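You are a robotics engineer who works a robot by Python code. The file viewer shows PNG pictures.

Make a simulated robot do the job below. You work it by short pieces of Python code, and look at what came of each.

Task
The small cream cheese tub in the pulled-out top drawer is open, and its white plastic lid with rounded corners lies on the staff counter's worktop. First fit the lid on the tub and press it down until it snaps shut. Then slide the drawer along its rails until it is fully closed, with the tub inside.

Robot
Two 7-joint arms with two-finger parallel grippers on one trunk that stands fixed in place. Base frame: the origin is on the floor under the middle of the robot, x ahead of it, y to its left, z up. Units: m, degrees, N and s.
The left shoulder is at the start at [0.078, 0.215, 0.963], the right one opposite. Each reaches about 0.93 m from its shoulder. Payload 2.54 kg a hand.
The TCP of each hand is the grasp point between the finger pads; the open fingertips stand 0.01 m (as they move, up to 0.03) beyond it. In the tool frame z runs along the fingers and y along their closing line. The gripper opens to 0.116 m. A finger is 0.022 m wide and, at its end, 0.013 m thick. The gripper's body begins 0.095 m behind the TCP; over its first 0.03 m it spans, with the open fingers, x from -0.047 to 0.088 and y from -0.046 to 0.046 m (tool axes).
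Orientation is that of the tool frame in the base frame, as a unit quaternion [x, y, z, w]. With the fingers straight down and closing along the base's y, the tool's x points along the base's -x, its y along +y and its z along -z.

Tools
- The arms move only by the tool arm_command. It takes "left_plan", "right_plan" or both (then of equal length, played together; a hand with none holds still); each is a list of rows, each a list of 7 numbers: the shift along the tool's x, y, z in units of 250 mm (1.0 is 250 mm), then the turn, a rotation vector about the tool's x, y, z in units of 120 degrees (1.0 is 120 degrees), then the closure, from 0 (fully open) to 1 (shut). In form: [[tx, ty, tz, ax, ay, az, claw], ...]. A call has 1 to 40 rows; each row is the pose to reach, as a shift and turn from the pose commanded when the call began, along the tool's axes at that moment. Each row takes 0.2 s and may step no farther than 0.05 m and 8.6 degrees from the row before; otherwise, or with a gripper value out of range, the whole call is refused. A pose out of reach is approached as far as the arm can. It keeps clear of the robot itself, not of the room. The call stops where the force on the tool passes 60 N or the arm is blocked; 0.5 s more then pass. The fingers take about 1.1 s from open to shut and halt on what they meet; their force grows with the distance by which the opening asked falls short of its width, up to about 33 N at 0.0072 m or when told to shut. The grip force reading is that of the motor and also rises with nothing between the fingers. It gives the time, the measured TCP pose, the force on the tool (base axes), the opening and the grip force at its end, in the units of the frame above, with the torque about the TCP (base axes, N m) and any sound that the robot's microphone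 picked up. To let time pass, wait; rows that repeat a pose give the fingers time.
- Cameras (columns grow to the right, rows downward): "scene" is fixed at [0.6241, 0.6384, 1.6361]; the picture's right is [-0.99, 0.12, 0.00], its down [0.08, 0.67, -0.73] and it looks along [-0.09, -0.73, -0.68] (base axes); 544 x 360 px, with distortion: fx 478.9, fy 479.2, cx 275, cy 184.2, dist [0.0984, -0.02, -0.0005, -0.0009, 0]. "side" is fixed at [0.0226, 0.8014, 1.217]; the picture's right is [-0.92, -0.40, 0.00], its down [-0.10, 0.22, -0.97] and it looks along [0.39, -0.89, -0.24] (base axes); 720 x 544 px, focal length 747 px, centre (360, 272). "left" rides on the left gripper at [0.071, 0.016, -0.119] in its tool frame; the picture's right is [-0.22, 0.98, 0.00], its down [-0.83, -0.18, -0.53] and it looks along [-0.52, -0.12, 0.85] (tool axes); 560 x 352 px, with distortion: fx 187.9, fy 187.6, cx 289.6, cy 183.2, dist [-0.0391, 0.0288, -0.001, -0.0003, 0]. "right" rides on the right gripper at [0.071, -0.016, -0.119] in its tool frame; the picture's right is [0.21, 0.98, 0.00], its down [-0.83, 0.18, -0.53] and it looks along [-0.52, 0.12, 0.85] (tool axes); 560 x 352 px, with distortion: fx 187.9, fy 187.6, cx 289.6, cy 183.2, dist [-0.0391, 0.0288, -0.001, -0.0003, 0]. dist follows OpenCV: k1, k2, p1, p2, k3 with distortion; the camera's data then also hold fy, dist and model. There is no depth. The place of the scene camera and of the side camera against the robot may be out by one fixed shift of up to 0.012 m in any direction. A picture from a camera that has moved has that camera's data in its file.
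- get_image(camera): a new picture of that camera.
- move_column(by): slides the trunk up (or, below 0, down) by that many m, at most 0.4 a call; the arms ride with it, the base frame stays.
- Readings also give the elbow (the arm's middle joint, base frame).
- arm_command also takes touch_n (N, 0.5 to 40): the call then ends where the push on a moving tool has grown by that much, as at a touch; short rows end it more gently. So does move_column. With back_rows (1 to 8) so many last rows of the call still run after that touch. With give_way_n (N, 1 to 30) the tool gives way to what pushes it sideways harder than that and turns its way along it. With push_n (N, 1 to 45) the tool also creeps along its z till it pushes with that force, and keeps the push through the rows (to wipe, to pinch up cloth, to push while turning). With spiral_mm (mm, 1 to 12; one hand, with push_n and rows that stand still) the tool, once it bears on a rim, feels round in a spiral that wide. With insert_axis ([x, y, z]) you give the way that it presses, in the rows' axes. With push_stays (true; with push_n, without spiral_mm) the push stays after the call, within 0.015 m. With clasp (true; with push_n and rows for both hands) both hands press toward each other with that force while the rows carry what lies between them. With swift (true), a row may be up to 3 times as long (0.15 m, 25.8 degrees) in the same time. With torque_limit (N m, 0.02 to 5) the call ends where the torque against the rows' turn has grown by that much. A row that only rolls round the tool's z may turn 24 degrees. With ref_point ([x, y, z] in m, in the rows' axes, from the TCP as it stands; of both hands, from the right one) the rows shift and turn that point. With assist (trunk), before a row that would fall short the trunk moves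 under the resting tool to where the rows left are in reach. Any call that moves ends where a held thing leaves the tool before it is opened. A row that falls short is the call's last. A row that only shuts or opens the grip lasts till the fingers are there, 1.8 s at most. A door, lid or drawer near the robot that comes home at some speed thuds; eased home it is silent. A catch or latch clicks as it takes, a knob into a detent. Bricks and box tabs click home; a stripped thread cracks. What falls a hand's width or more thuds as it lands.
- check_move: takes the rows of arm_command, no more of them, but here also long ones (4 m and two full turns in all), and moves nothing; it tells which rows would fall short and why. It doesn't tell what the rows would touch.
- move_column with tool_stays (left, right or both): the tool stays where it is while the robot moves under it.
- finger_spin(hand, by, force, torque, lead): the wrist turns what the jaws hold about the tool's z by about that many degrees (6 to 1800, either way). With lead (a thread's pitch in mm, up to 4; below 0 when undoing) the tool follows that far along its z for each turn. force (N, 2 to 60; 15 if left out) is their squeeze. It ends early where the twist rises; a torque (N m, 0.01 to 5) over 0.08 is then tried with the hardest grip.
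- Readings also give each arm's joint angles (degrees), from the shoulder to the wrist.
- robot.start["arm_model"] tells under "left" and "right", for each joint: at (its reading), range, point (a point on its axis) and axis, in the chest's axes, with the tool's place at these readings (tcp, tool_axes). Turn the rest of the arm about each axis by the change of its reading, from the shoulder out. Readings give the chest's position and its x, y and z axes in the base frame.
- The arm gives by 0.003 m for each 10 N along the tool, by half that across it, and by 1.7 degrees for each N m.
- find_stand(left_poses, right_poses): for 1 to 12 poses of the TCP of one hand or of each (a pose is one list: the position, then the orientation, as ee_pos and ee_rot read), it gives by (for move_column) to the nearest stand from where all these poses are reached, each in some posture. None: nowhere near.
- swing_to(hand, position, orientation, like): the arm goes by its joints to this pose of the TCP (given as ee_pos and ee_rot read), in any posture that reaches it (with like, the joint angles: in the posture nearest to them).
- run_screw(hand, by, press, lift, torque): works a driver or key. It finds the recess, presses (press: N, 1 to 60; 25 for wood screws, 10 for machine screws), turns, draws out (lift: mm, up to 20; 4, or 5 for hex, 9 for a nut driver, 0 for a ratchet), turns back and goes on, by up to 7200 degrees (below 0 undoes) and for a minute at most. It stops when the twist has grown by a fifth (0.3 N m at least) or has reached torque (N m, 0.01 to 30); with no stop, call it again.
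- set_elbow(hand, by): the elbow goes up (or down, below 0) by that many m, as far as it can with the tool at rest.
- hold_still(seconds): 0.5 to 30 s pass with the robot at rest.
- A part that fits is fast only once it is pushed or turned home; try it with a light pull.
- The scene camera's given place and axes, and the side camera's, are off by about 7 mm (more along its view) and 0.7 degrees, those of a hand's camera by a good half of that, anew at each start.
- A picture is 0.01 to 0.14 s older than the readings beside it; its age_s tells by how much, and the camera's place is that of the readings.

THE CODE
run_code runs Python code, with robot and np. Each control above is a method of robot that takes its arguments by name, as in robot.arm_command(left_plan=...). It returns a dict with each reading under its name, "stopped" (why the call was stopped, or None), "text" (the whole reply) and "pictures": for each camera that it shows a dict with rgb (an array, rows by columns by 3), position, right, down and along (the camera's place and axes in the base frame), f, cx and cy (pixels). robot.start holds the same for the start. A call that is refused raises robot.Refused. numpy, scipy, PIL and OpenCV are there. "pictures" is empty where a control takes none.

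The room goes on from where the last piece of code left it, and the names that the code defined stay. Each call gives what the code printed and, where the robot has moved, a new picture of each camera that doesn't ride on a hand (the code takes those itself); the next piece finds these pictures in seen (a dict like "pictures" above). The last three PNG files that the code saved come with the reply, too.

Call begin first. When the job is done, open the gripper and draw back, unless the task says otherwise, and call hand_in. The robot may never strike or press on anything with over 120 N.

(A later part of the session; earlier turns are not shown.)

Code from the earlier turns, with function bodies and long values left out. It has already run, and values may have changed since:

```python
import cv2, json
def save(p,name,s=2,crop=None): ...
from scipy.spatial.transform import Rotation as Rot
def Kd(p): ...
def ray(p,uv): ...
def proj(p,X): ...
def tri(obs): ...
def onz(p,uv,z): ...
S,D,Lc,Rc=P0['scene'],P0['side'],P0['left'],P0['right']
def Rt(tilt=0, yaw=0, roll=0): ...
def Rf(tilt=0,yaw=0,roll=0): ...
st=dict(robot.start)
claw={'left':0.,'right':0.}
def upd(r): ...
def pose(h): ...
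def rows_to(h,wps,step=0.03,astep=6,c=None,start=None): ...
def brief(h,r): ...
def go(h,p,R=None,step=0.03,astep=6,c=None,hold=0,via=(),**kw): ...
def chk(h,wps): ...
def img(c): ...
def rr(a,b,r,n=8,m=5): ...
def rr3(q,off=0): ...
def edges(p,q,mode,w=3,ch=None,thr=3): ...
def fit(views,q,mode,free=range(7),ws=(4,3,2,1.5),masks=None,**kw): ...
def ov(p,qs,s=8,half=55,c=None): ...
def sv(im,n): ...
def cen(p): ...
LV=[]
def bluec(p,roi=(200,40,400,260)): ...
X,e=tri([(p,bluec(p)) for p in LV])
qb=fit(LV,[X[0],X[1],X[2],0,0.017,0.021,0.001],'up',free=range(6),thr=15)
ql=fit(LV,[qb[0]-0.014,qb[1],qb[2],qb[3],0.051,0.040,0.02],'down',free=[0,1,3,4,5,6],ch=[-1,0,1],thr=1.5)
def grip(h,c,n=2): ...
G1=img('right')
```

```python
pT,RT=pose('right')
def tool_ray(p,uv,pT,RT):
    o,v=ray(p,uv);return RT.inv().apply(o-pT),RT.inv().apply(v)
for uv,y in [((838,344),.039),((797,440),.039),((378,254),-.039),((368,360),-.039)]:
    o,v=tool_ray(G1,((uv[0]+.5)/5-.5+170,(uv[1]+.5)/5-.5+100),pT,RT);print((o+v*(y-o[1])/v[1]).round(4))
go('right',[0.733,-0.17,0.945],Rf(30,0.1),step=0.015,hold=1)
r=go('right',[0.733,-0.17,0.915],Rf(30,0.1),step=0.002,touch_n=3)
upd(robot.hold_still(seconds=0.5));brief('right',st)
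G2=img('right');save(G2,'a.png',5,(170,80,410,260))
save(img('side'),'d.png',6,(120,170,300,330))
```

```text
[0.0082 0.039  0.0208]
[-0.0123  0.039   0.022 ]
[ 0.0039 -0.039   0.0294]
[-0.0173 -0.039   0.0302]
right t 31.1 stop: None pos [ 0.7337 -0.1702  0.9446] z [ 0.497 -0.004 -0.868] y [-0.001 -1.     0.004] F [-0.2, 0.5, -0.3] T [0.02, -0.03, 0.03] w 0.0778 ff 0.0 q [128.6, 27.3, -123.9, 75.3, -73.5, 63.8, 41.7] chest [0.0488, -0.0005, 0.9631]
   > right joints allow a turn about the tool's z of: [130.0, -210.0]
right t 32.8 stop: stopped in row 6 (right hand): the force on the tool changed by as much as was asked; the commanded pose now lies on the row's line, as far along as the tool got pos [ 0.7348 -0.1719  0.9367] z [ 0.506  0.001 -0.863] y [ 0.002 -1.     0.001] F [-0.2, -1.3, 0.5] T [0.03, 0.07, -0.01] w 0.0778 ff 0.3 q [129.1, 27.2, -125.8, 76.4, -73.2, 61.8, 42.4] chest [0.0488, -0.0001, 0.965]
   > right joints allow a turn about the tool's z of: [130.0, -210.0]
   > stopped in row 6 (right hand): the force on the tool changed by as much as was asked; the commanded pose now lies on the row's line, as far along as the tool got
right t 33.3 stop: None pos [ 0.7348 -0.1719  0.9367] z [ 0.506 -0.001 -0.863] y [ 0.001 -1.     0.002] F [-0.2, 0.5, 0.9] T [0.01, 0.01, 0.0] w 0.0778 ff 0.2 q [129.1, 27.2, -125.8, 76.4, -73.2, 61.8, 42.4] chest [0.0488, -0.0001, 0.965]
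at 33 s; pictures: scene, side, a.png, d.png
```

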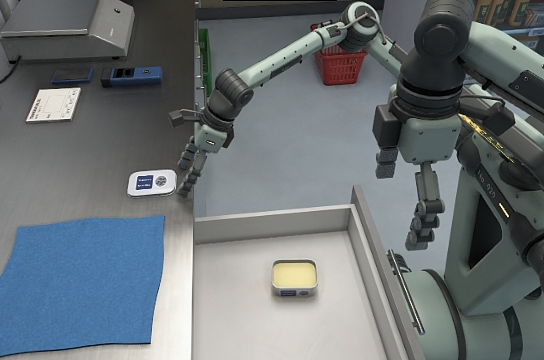

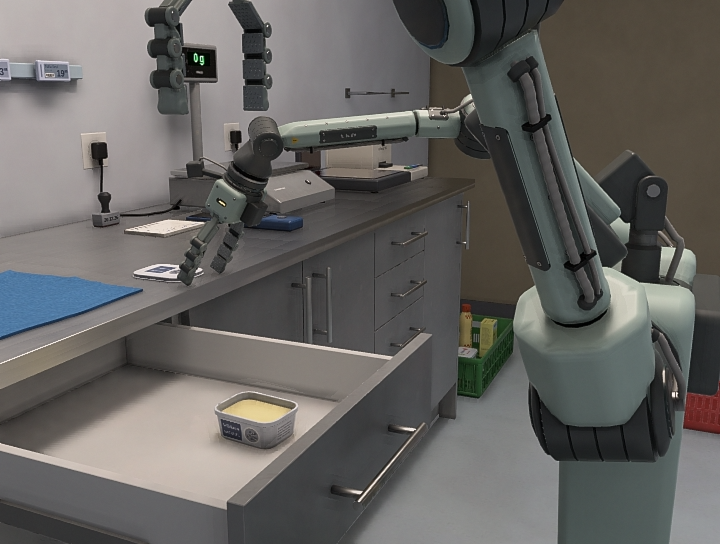

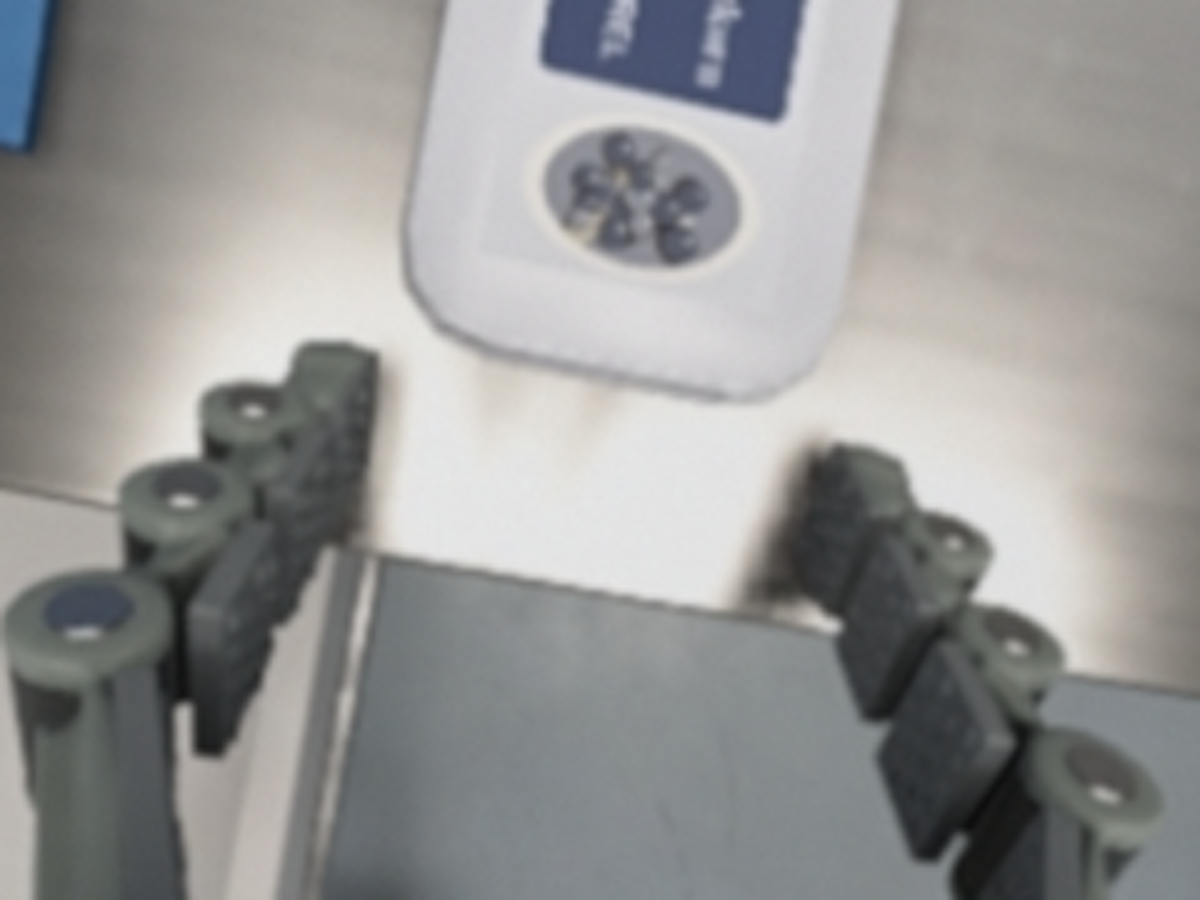

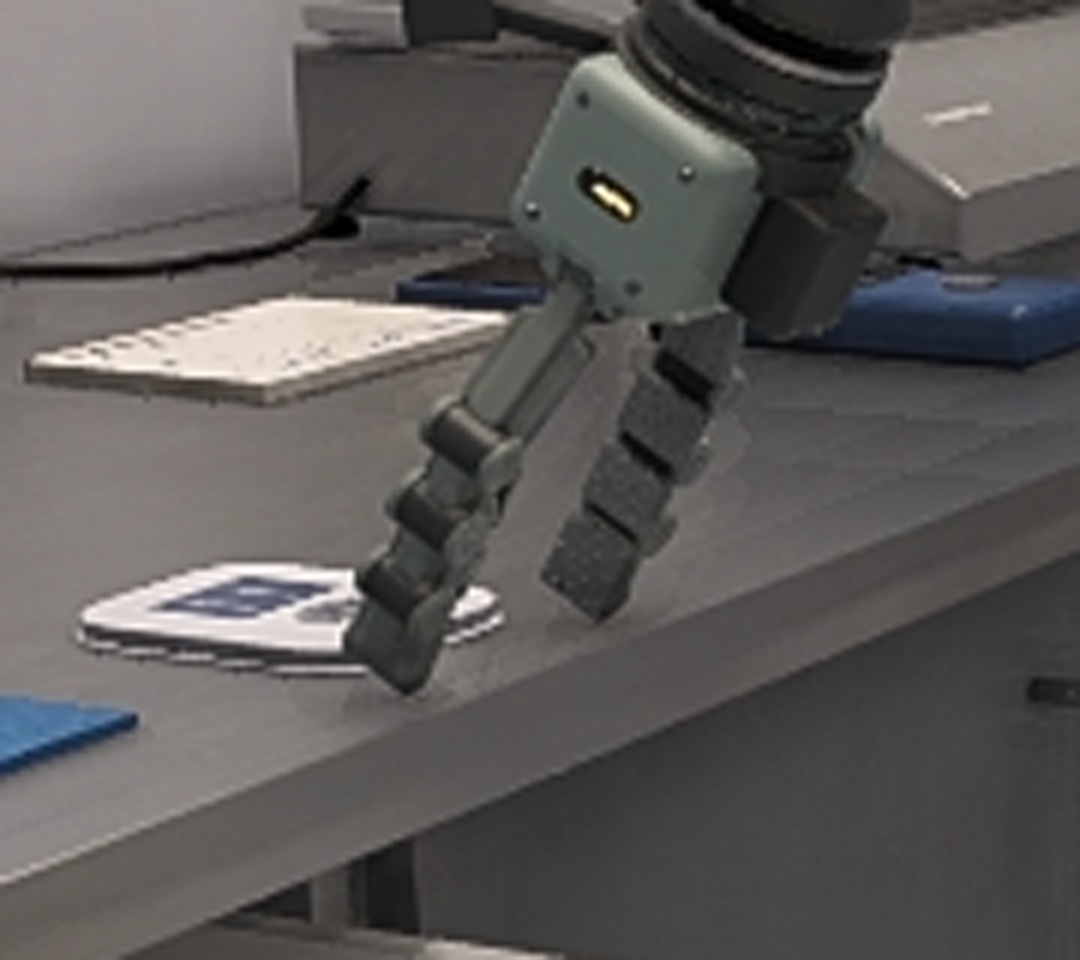

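```python
go('right',[0.735,-0.17,0.96],Rf(30,0.1),step=0.012)
grip('right',1-0.094/0.116)
go('right',[0.803,-0.169,0.958],Rf(30,0.1),step=0.015,hold=1)
go('right',[0.803,-0.169,0.944],Rf(30,0.1),step=0.004,hold=1,touch_n=4)
upd(robot.hold_still(seconds=0.5));brief('right',st)
G3=img('right')
qb3=fit([G3],qb,'up',free=[0,1,3],thr=15);fit([G3],qb,'up',free=[0,1,2,3],thr=15)
ql3=fit([G3],ql,'down',free=[0,1,3,4,5,6],ch=[-1,0,1],thr=1.5)
sv(ov(G3,[ql3,qb3],5,100),'a.png');save(img('side'),'d.png',6,(100,170,280,330))
```

```text
right t 34.1 stop: None pos [ 0.7341 -0.1689  0.9597] z [ 0.497 -0.002 -0.868] y [-0.001 -1.     0.002] F [-0.6, 0.8, -1.0] T [-0.06, 0.02, -0.02] w 0.0778 ff 0.1 q [129.8, 26.3, -124.3, 73.5, -71.4, 64.8, 40.2] chest [0.0488, -0.0001, 0.965]
   > right joints allow a turn about the tool's z of: [140.0, -210.0]
right t 35.3 stop: None pos [ 0.7343 -0.1691  0.9597] z [ 0.497 -0.002 -0.868] y [-0.001 -1.     0.002] F [-0.3, 0.1, -0.7] T [-0.03, -0.02, -0.01] w 0.0938 ff 0.0 q [129.8, 26.3, -124.3, 73.6, -71.4, 64.8, 40.2] chest [0.0489, -0.0001, 0.965]
   > right joints allow a turn about the tool's z of: [140.0, -210.0]
right t 36.9 stop: None pos [ 0.8028 -0.1691  0.9585] z [ 0.495  0.001 -0.869] y [ 0.004 -1.     0.001] F [-0.2, 0.4, 1.1] T [0.01, 0.03, -0.04] w 0.0938 ff 0.1 q [120.5, 17.4, -121.0, 50.3, -68.6, 67.4, 28.2] chest [0.0489, -0.0001, 0.965]
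   > right joints allow a turn about the tool's z of: [150.0, -200.0]
right t 38.0 stop: None pos [ 0.8035 -0.1676  0.9438] z [ 0.506 -0.003 -0.863] y [ 0.001 -1.     0.004] F [-0.6, 0.1, -0.4] T [0.01, 0.02, 0.0] w 0.0938 ff 0.1 q [120.1, 18.3, -121.6, 53.0, -69.9, 65.2, 30.2] chest [0.049, -0.0001, 0.965]
   > right joints allow a turn about the tool's z of: [150.0, -200.0]
right t 38.5 stop: None pos [ 0.8034 -0.1677  0.9442] z [ 0.506 -0.001 -0.863] y [ 0.001 -1.     0.002] F [0.2, 0.0, -0.8] T [-0.01, -0.01, -0.02] w 0.0938 ff 0.0 q [120.1, 18.3, -121.6, 53.0, -69.8, 65.2, 30.2] chest [0.0489, -0.0001, 0.965]
[ 0.8222 -0.1704  0.912   0.236   0.0166  0.0218  0.001 ] rms 0.36 52
[ 0.8221 -0.1702  0.9139  0.1907  0.0166  0.0218  0.001 ] rms 0.27 52
[ 0.8065 -0.1703  0.912   0.0797  0.0505  0.0393  0.0206] rms 0.44 42
at 39 s; pictures: scene, side, a.png, d.png
```

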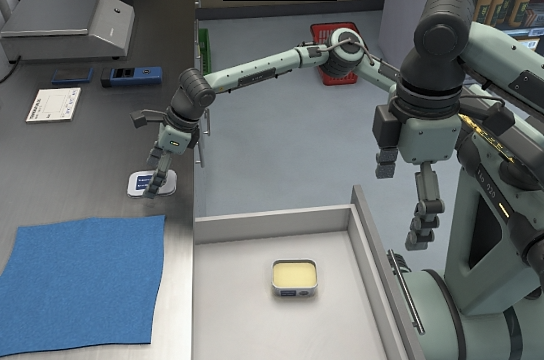

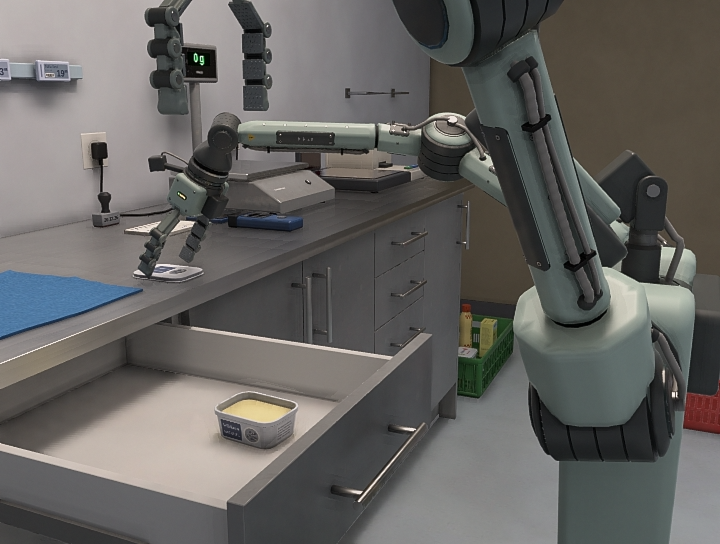

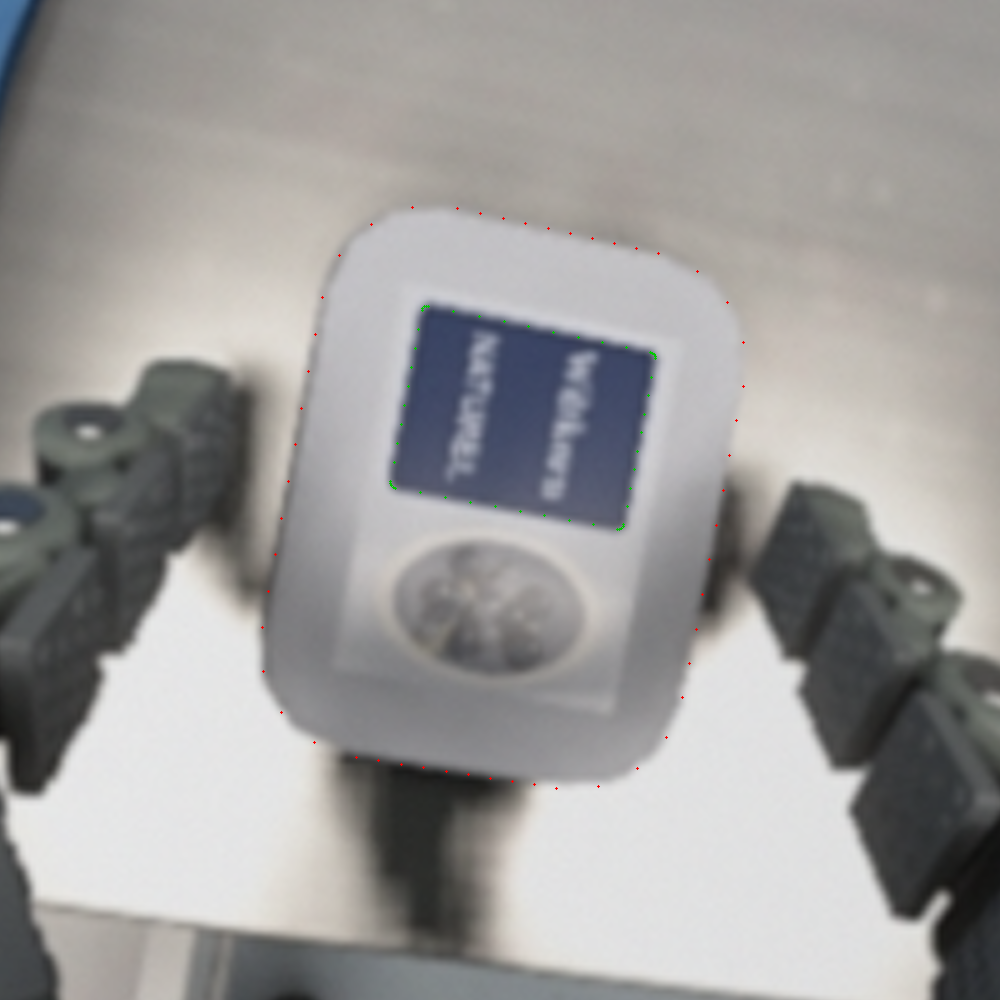

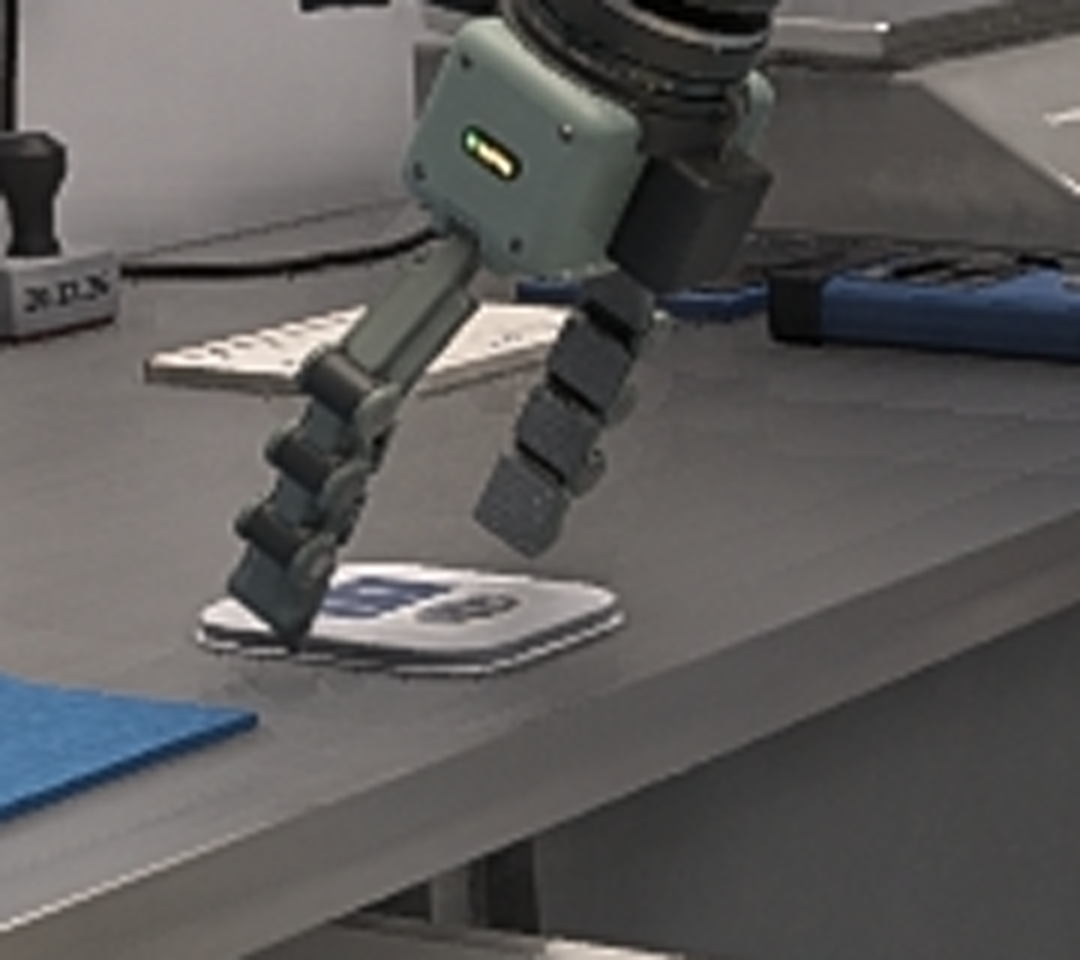

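```python
go('right',[0.8035,-0.1692,0.9368],Rf(30,0.1),step=0.002,hold=2,touch_n=4)
grip('right',1-0.086/0.116)
G4=img('right');save(G4,'a.png',5,(180,80,400,260));save(img('side'),'d.png',6,(100,170,280,330))
```

```text
right t 39.9 stop: None pos [ 0.8026 -0.17    0.9368] z [ 0.497 -0.001 -0.868] y [ 0.001 -1.     0.002] F [-0.1, 0.0, -0.2] T [0.01, -0.03, -0.01] w 0.0938 ff 0.1 q [119.6, 18.6, -121.7, 53.2, -69.9, 65.0, 30.1] chest [0.0489, -0.0001, 0.965]
   > right joints allow a turn about the tool's z of: [150.0, -200.0]
right t 40.9 stop: None pos [ 0.8026 -0.17    0.9367] z [ 0.497 -0.001 -0.868] y [ 0.001 -1.     0.002] F [0.9, 0.9, -0.7] T [0.03, -0.01, 0.01] w 0.0858 ff 0.0 q [119.6, 18.6, -121.7, 53.2, -69.9, 65.0, 30.1] chest [0.0489, -0.0001, 0.965]
   > right joints allow a turn about the tool's z of: [150.0, -200.0]
at 41 s; pictures: scene, side, a.png, d.png
```

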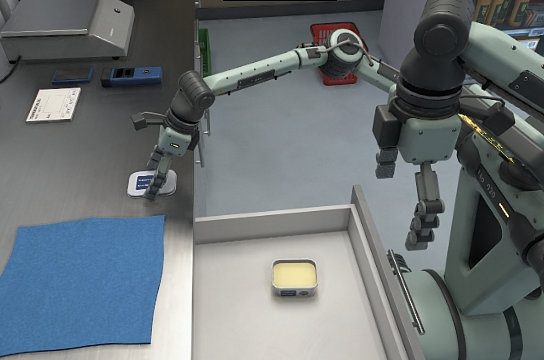

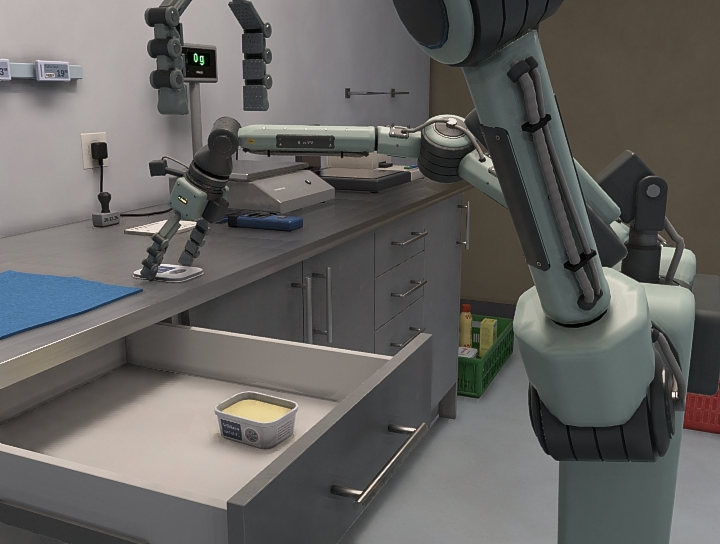

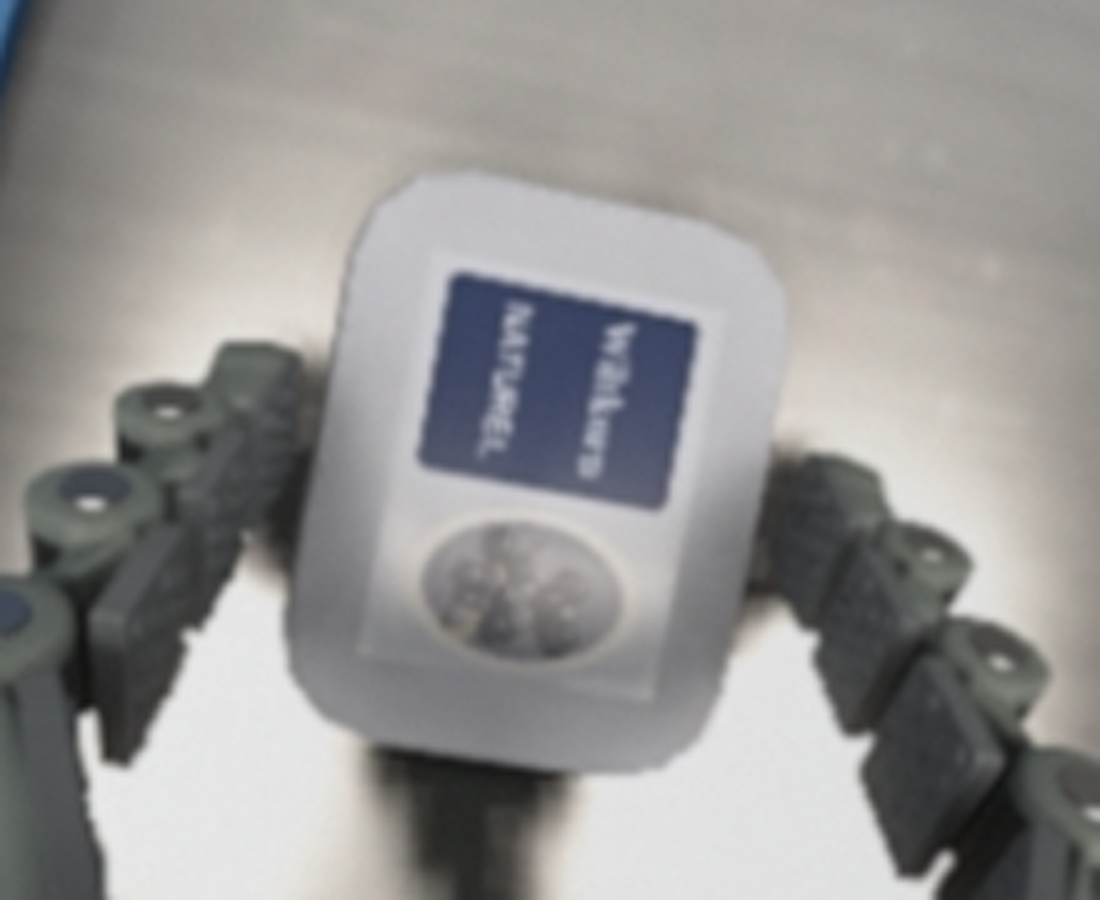

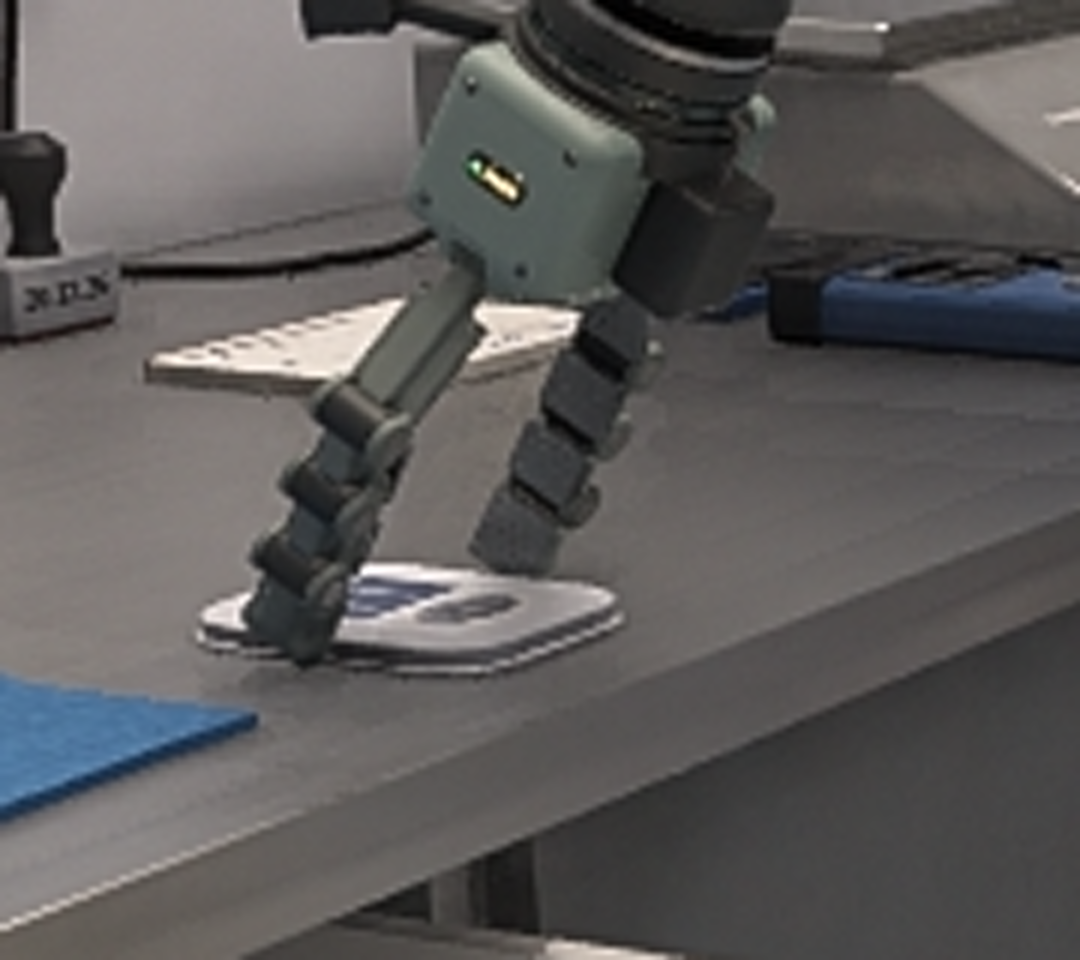

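```python
grip('right',1-0.0748/0.116,3)
upd(robot.hold_still(seconds=0.5));brief('right',st)
G5=img('right');P5=pose('right')
qb5=fit([G5],qb3,'up',free=[0,1,3],thr=15)
sv(ov(G5,[qb5],5,100),'a.png');save(img('side'),'d.png',6,(100,170,280,330))
```

```text
right t 42.1 stop: None pos [ 0.8023 -0.1699  0.9373] z [ 0.497  0.001 -0.868] y [ 0.002 -1.     0.001] F [0.6, -0.8, 3.1] T [0.05, 0.04, 0.02] w 0.08 ff 18.9 q [119.6, 18.6, -121.6, 53.3, -69.9, 65.0, 30.1] chest [0.0487, -0.0001, 0.965]
   > right joints allow a turn about the tool's z of: [150.0, -200.0]
right t 42.6 stop: None pos [ 0.8022 -0.1698  0.9373] z [ 0.499  0.001 -0.867] y [ 0.002 -1.     0.001] F [1.1, -0.7, 1.7] T [0.02, 0.02, -0.01] w 0.08 ff 19.3 q [119.7, 18.6, -121.7, 53.3, -69.9, 64.9, 30.1] chest [0.0487, -0.0001, 0.965]
[ 0.8214 -0.1709  0.912   0.15    0.0166  0.0218  0.001 ] rms 0.29 52
at 43 s; pictures: scene, side, a.png, d.png
```

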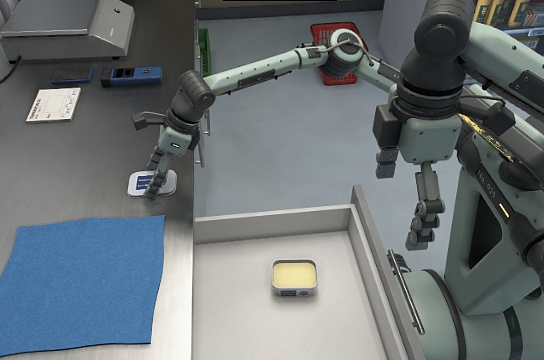

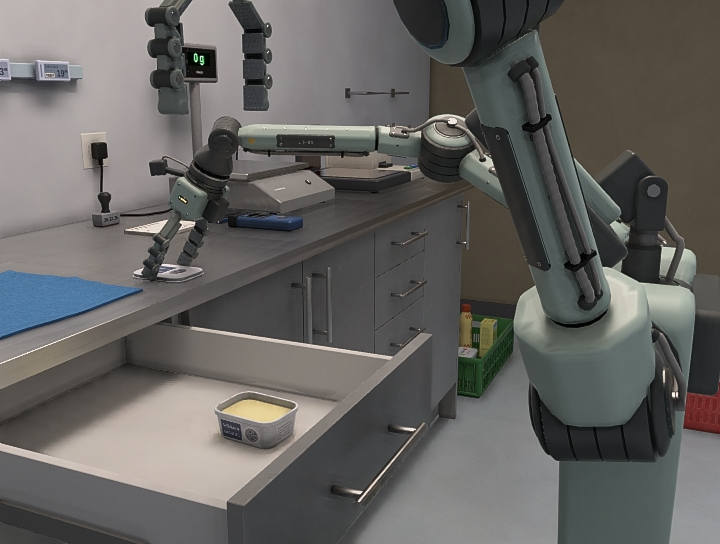

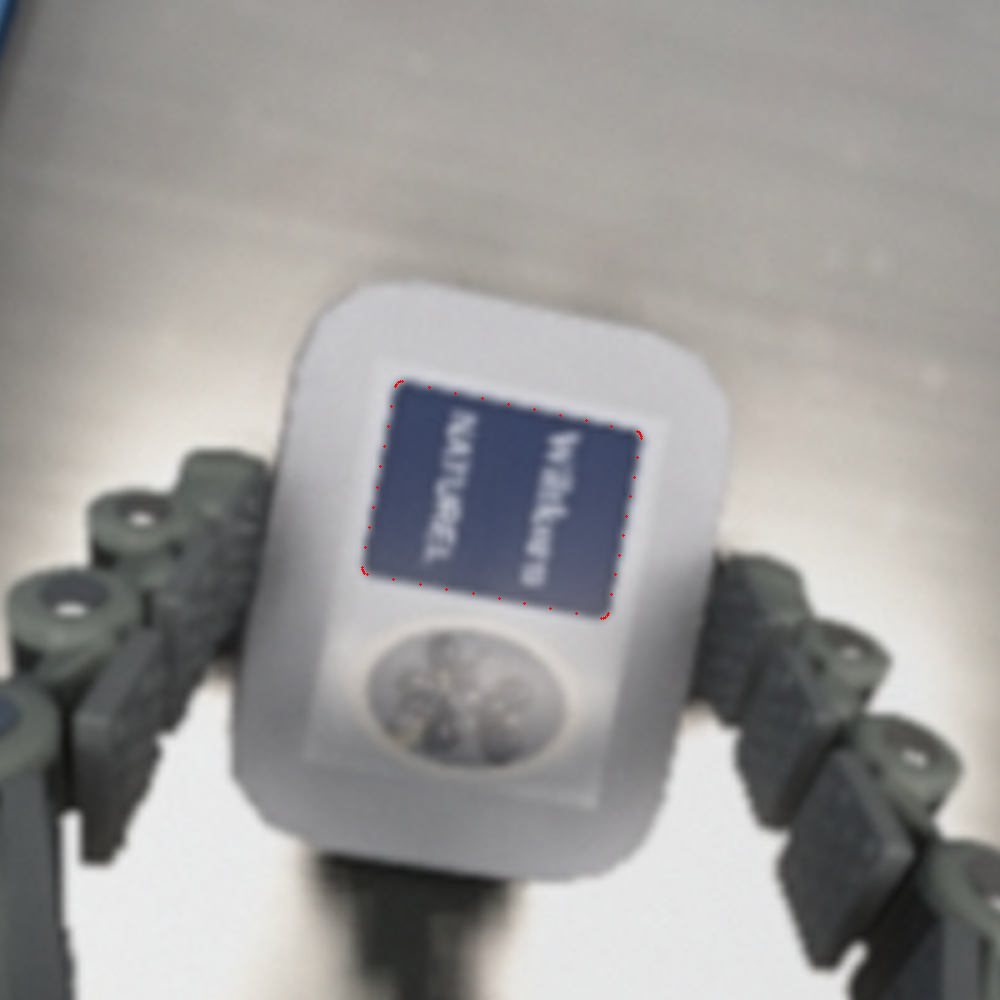

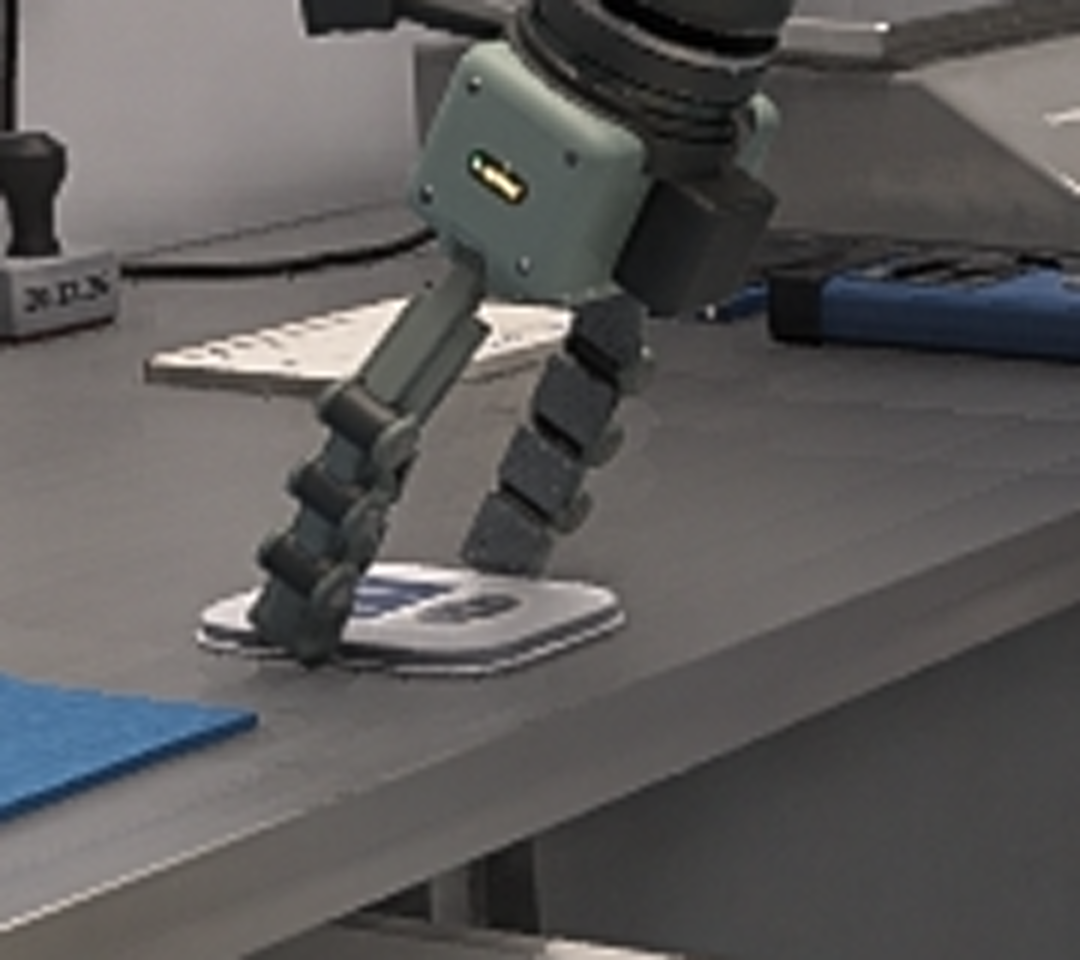

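```python
go('right',[0.800,-0.17,0.965],Rf(30,0.1),step=0.004,hold=1)
upd(robot.hold_still(seconds=0.5));brief('right',st)
G6=img('right');P6=pose('right')
print('label shift px',bluec(G6)-bluec(G5))
sv(np.hstack([cv2.resize(G5['rgb'][90:250,210:370],None,fx=4,fy=4,interpolation=cv2.INTER_CUBIC),cv2.resize(G6['rgb'][90:250,210:370],None,fx=4,fy=4,interpolation=cv2.INTER_CUBIC)]),'a.png');save(img('side'),'d.png',6,(100,170,280,330))
```

```text
right t 44.3 stop: None pos [ 0.8001 -0.1716  0.9653] z [ 0.499  0.001 -0.867] y [ 0.002 -1.     0.001] F [0.0, 0.6, -0.2] T [-0.01, 0.02, -0.01] w 0.08 ff 18.9 q [121.1, 17.9, -120.5, 50.9, -69.0, 67.9, 28.4] chest [0.0488, -0.0001, 0.965]
   > right joints allow a turn about the tool's z of: [150.0, -200.0]
right t 44.8 stop: None pos [ 0.8001 -0.1714  0.9648] z [ 0.497 -0.001 -0.868] y [ 0.001 -1.     0.002] F [0.0, -0.2, 0.3] T [0.01, 0.01, 0.01] w 0.08 ff 19.2 q [121.1, 17.9, -120.5, 51.0, -69.0, 67.9, 28.5] chest [0.0489, -0.0001, 0.965]
label shift px [ 0.03845215 -0.19230652]
at 45 s; pictures: scene, side, a.png, d.png
```

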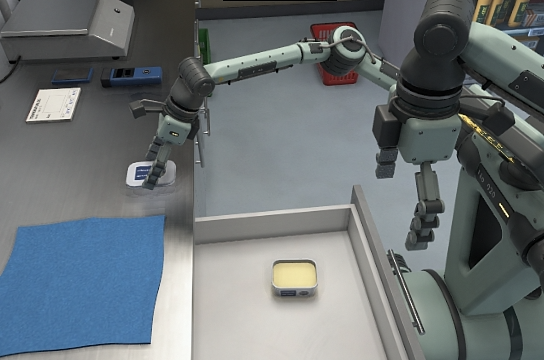

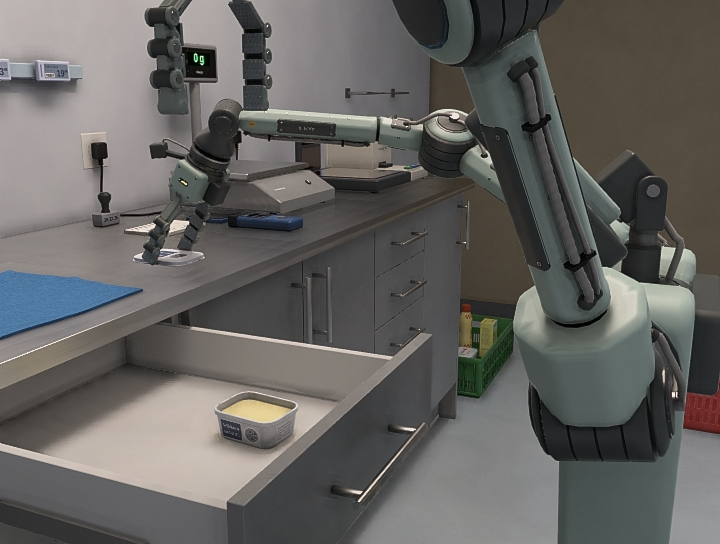

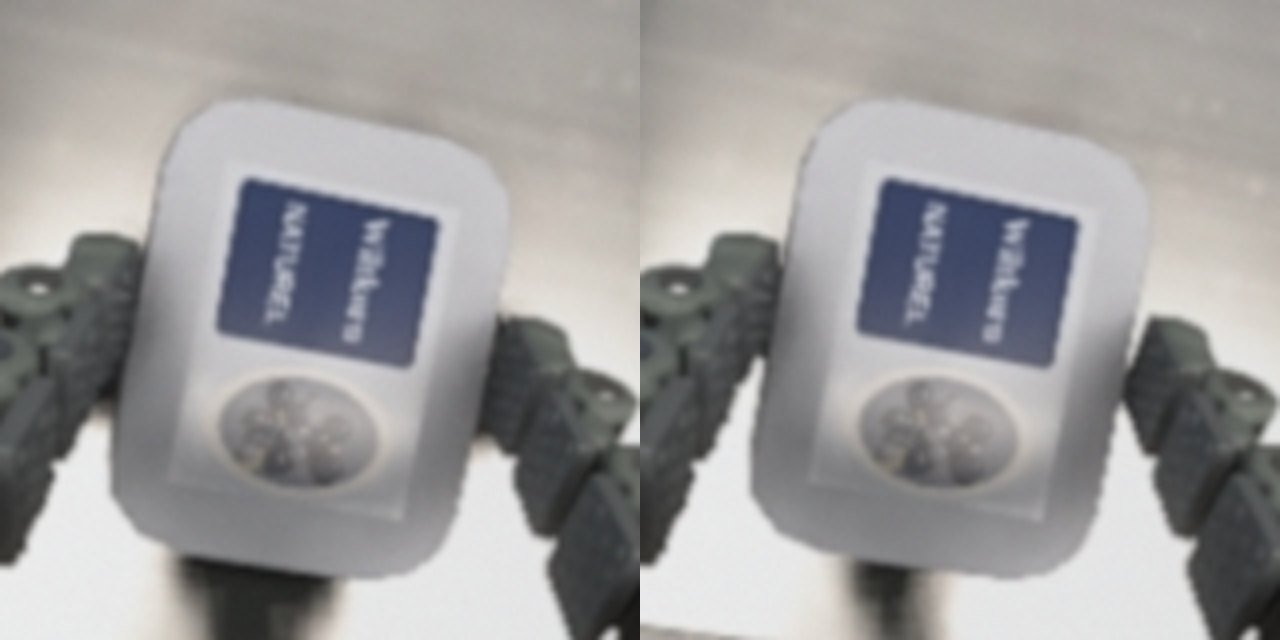

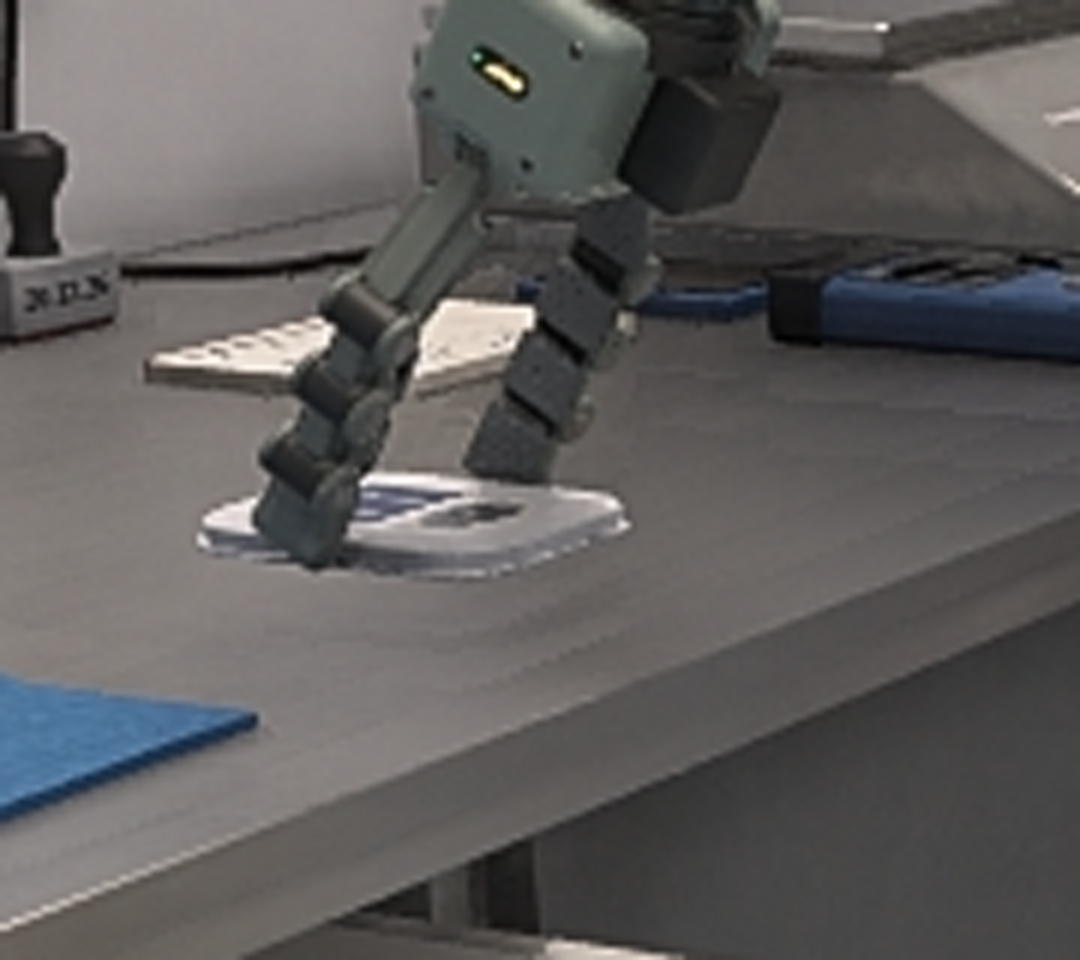

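```python
go('right',[0.60,-0.22,0.975],Rf(30,0.1),step=0.015,hold=1)
upd(robot.hold_still(seconds=0.5));brief('right',st)
G7=img('right');P7=pose('right')
print('label shift px',bluec(G7)-bluec(G5))
def carry(q,Pa,Pb):
    q=np.array(q,float); dR=Pb[1]*Pa[1].inv(); c=Pb[0]+dR.apply(q[:3]-Pa[0])
    Rq=Rot.from_euler('z',q[3],degrees=True)
    if len(q)>7: Rq=Rq*Rot.from_euler('xy',q[7:9],degrees=True)
    e=(dR*Rq).as_euler('xyz',degrees=True)
    return np.r_[c,e[2],q[4:7],e[0],e[1]]
ql5=np.r_[qb5[0]-0.0157,qb5[1],0.912,qb5[3],0.0504,0.0393,0.0203]
ql7=carry(ql5,P5,P7);print(ql7.round(4))
ql7f=fit([G7],ql7,'down',free=[0,1,3,4,5,6],thr=5,ws=(3,2,1.5))
qb7=fit([G7],carry(qb5,P5,P7),'up',free=[0,1,3],thr=15)
sv(ov(G7,[ql7f,qb7],7,75),'a.png')
```

```text
right t 48.1 stop: None pos [ 0.6019 -0.2188  0.9725] z [ 0.504  0.007 -0.864] y [ 0.    -1.    -0.008] F [-0.5, 0.7, 0.7] T [0.01, -0.03, -0.01] w 0.08 ff 19.5 q [143.1, 46.6, -123.5, 103.8, -77.8, 70.6, 50.7] chest [0.0477, 0.0005, 0.9641]
   > right joints allow a turn about the tool's z of: [120.0, -220.0]
right t 48.6 stop: None pos [ 0.602  -0.2188  0.9725] z [ 0.504  0.007 -0.864] y [ 0.    -1.    -0.008] F [0.2, 0.3, 0.2] T [0.0, 0.02, 0.02] w 0.08 ff 18.9 q [143.1, 46.6, -123.5, 103.8, -77.8, 70.5, 50.7] chest [0.0476, 0.0005, 0.9641]
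label shift px [ 1.28848267 -6.44229126]
[ 0.6056 -0.2196  0.9472  0.0454  0.0504  0.0393  0.0203  0.5019 -0.3622]
[ 0.6045 -0.2205  0.9472  0.6931  0.0502  0.0392  0.0195  0.5019 -0.3622] rms 0.18 35
[ 0.6198 -0.2202  0.9473  0.1935  0.0166  0.0218  0.001   0.5019 -0.3622] rms 0.51 52
at 49 s; pictures: scene, side, a.png
```

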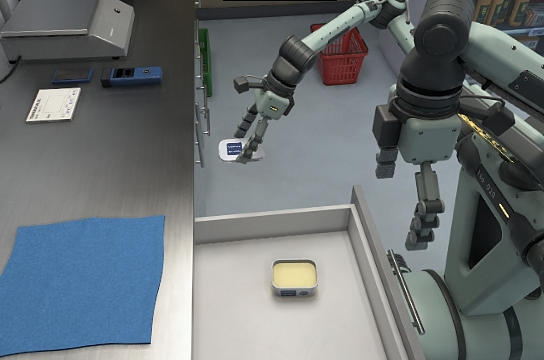

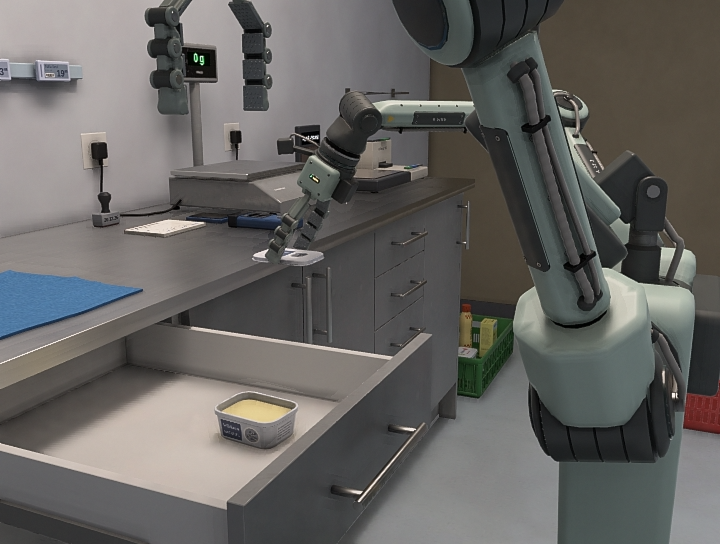

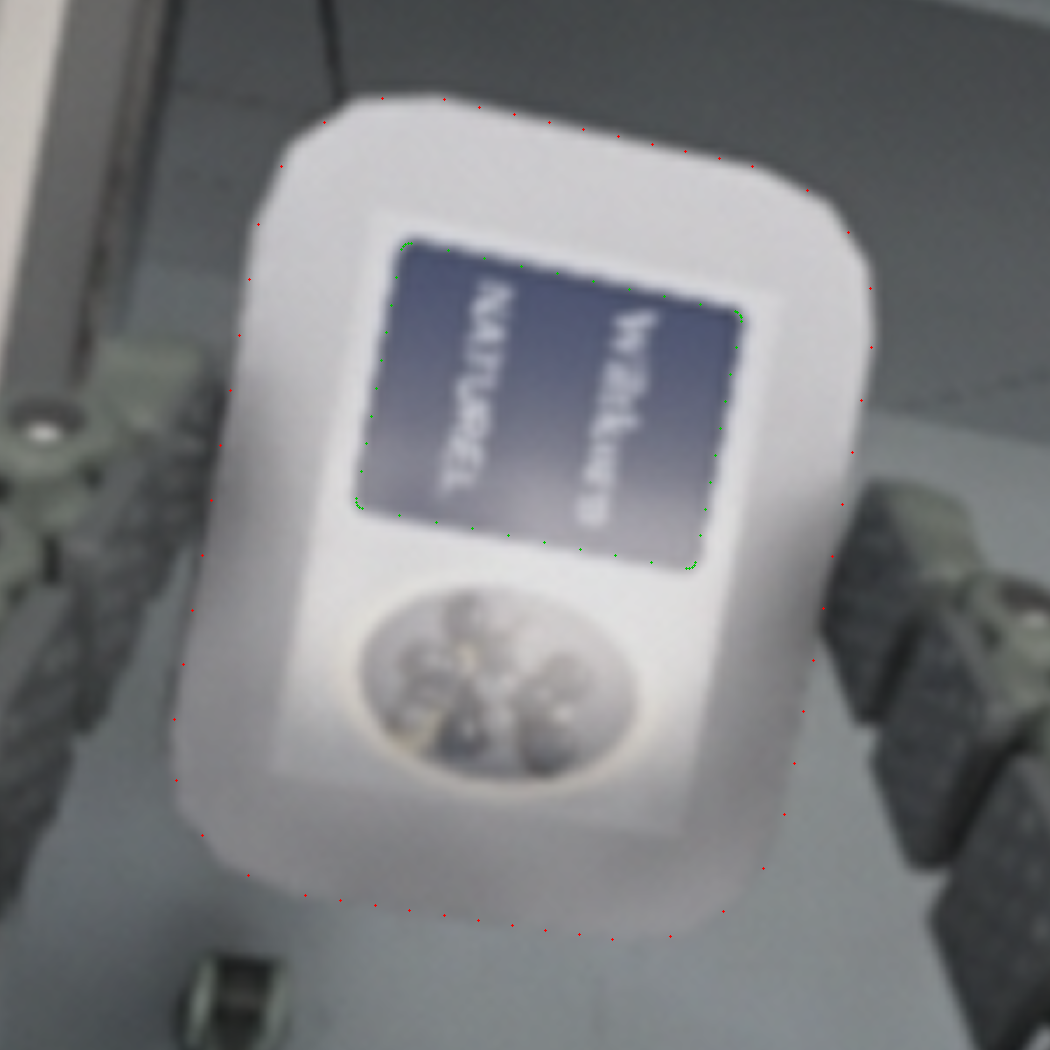

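```python
def ascam(p,ref):
    d=dict(ref);d['rgb']=p['rgb'];return d
def camtool(p,P):
    return P[1].inv().apply(p['position']-P[0]).round(4),P[1].inv().apply(p['along']).round(4)
for p,P in ((G5,P5),(G6,P6),(G7,P7)):
    print(camtool(p,P))
    fit([ascam(p,G5)],qb5,'up',free=[0,1,3,4,5],thr=8,ws=(2,1.5))
    fit([ascam(p,G5)],ql5,'down',free=[0,1,3,4,5],ch=[-1,0,1] if p is not G7 else [1,0,0],thr=1.2 if p is not G7 else 3,ws=(2,1.5))
sv(np.hstack([ov(ascam(p,G5),[ql5,qb5],5,70) for p in (G6,G7)]),'a.png')
save(img('side'),'d.png',8,(220,190,360,290))
```

```text
(array([ 0.0705, -0.0153, -0.1169]), array([-0.5226,  0.1146,  0.8449]))
[ 0.8214 -0.1709  0.912   0.1829  0.0167  0.0217  0.001 ] rms 0.28 52
[ 0.8057 -0.1708  0.912   0.5004  0.0499  0.0389  0.0203] rms 0.45 31
(array([ 0.0693, -0.0157, -0.1188]), array([-0.5216,  0.1131,  0.8457]))
[ 0.8214 -0.1709  0.912   0.2596  0.0167  0.0217  0.001 ] rms 0.27 52
[ 0.806  -0.1705  0.912  -0.0737  0.0496  0.0387  0.0203] rms 0.45 30
(array([ 0.0701, -0.0153, -0.1199]), array([-0.5216,  0.1163,  0.8452]))
[ 0.8214 -0.1709  0.912   0.2903  0.0167  0.0218  0.001 ] rms 0.3 52
[ 0.8063 -0.1711  0.912   0.7921  0.0495  0.0387  0.0203] rms 0.29 40
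at 49 s; pictures: a.png, d.png
```

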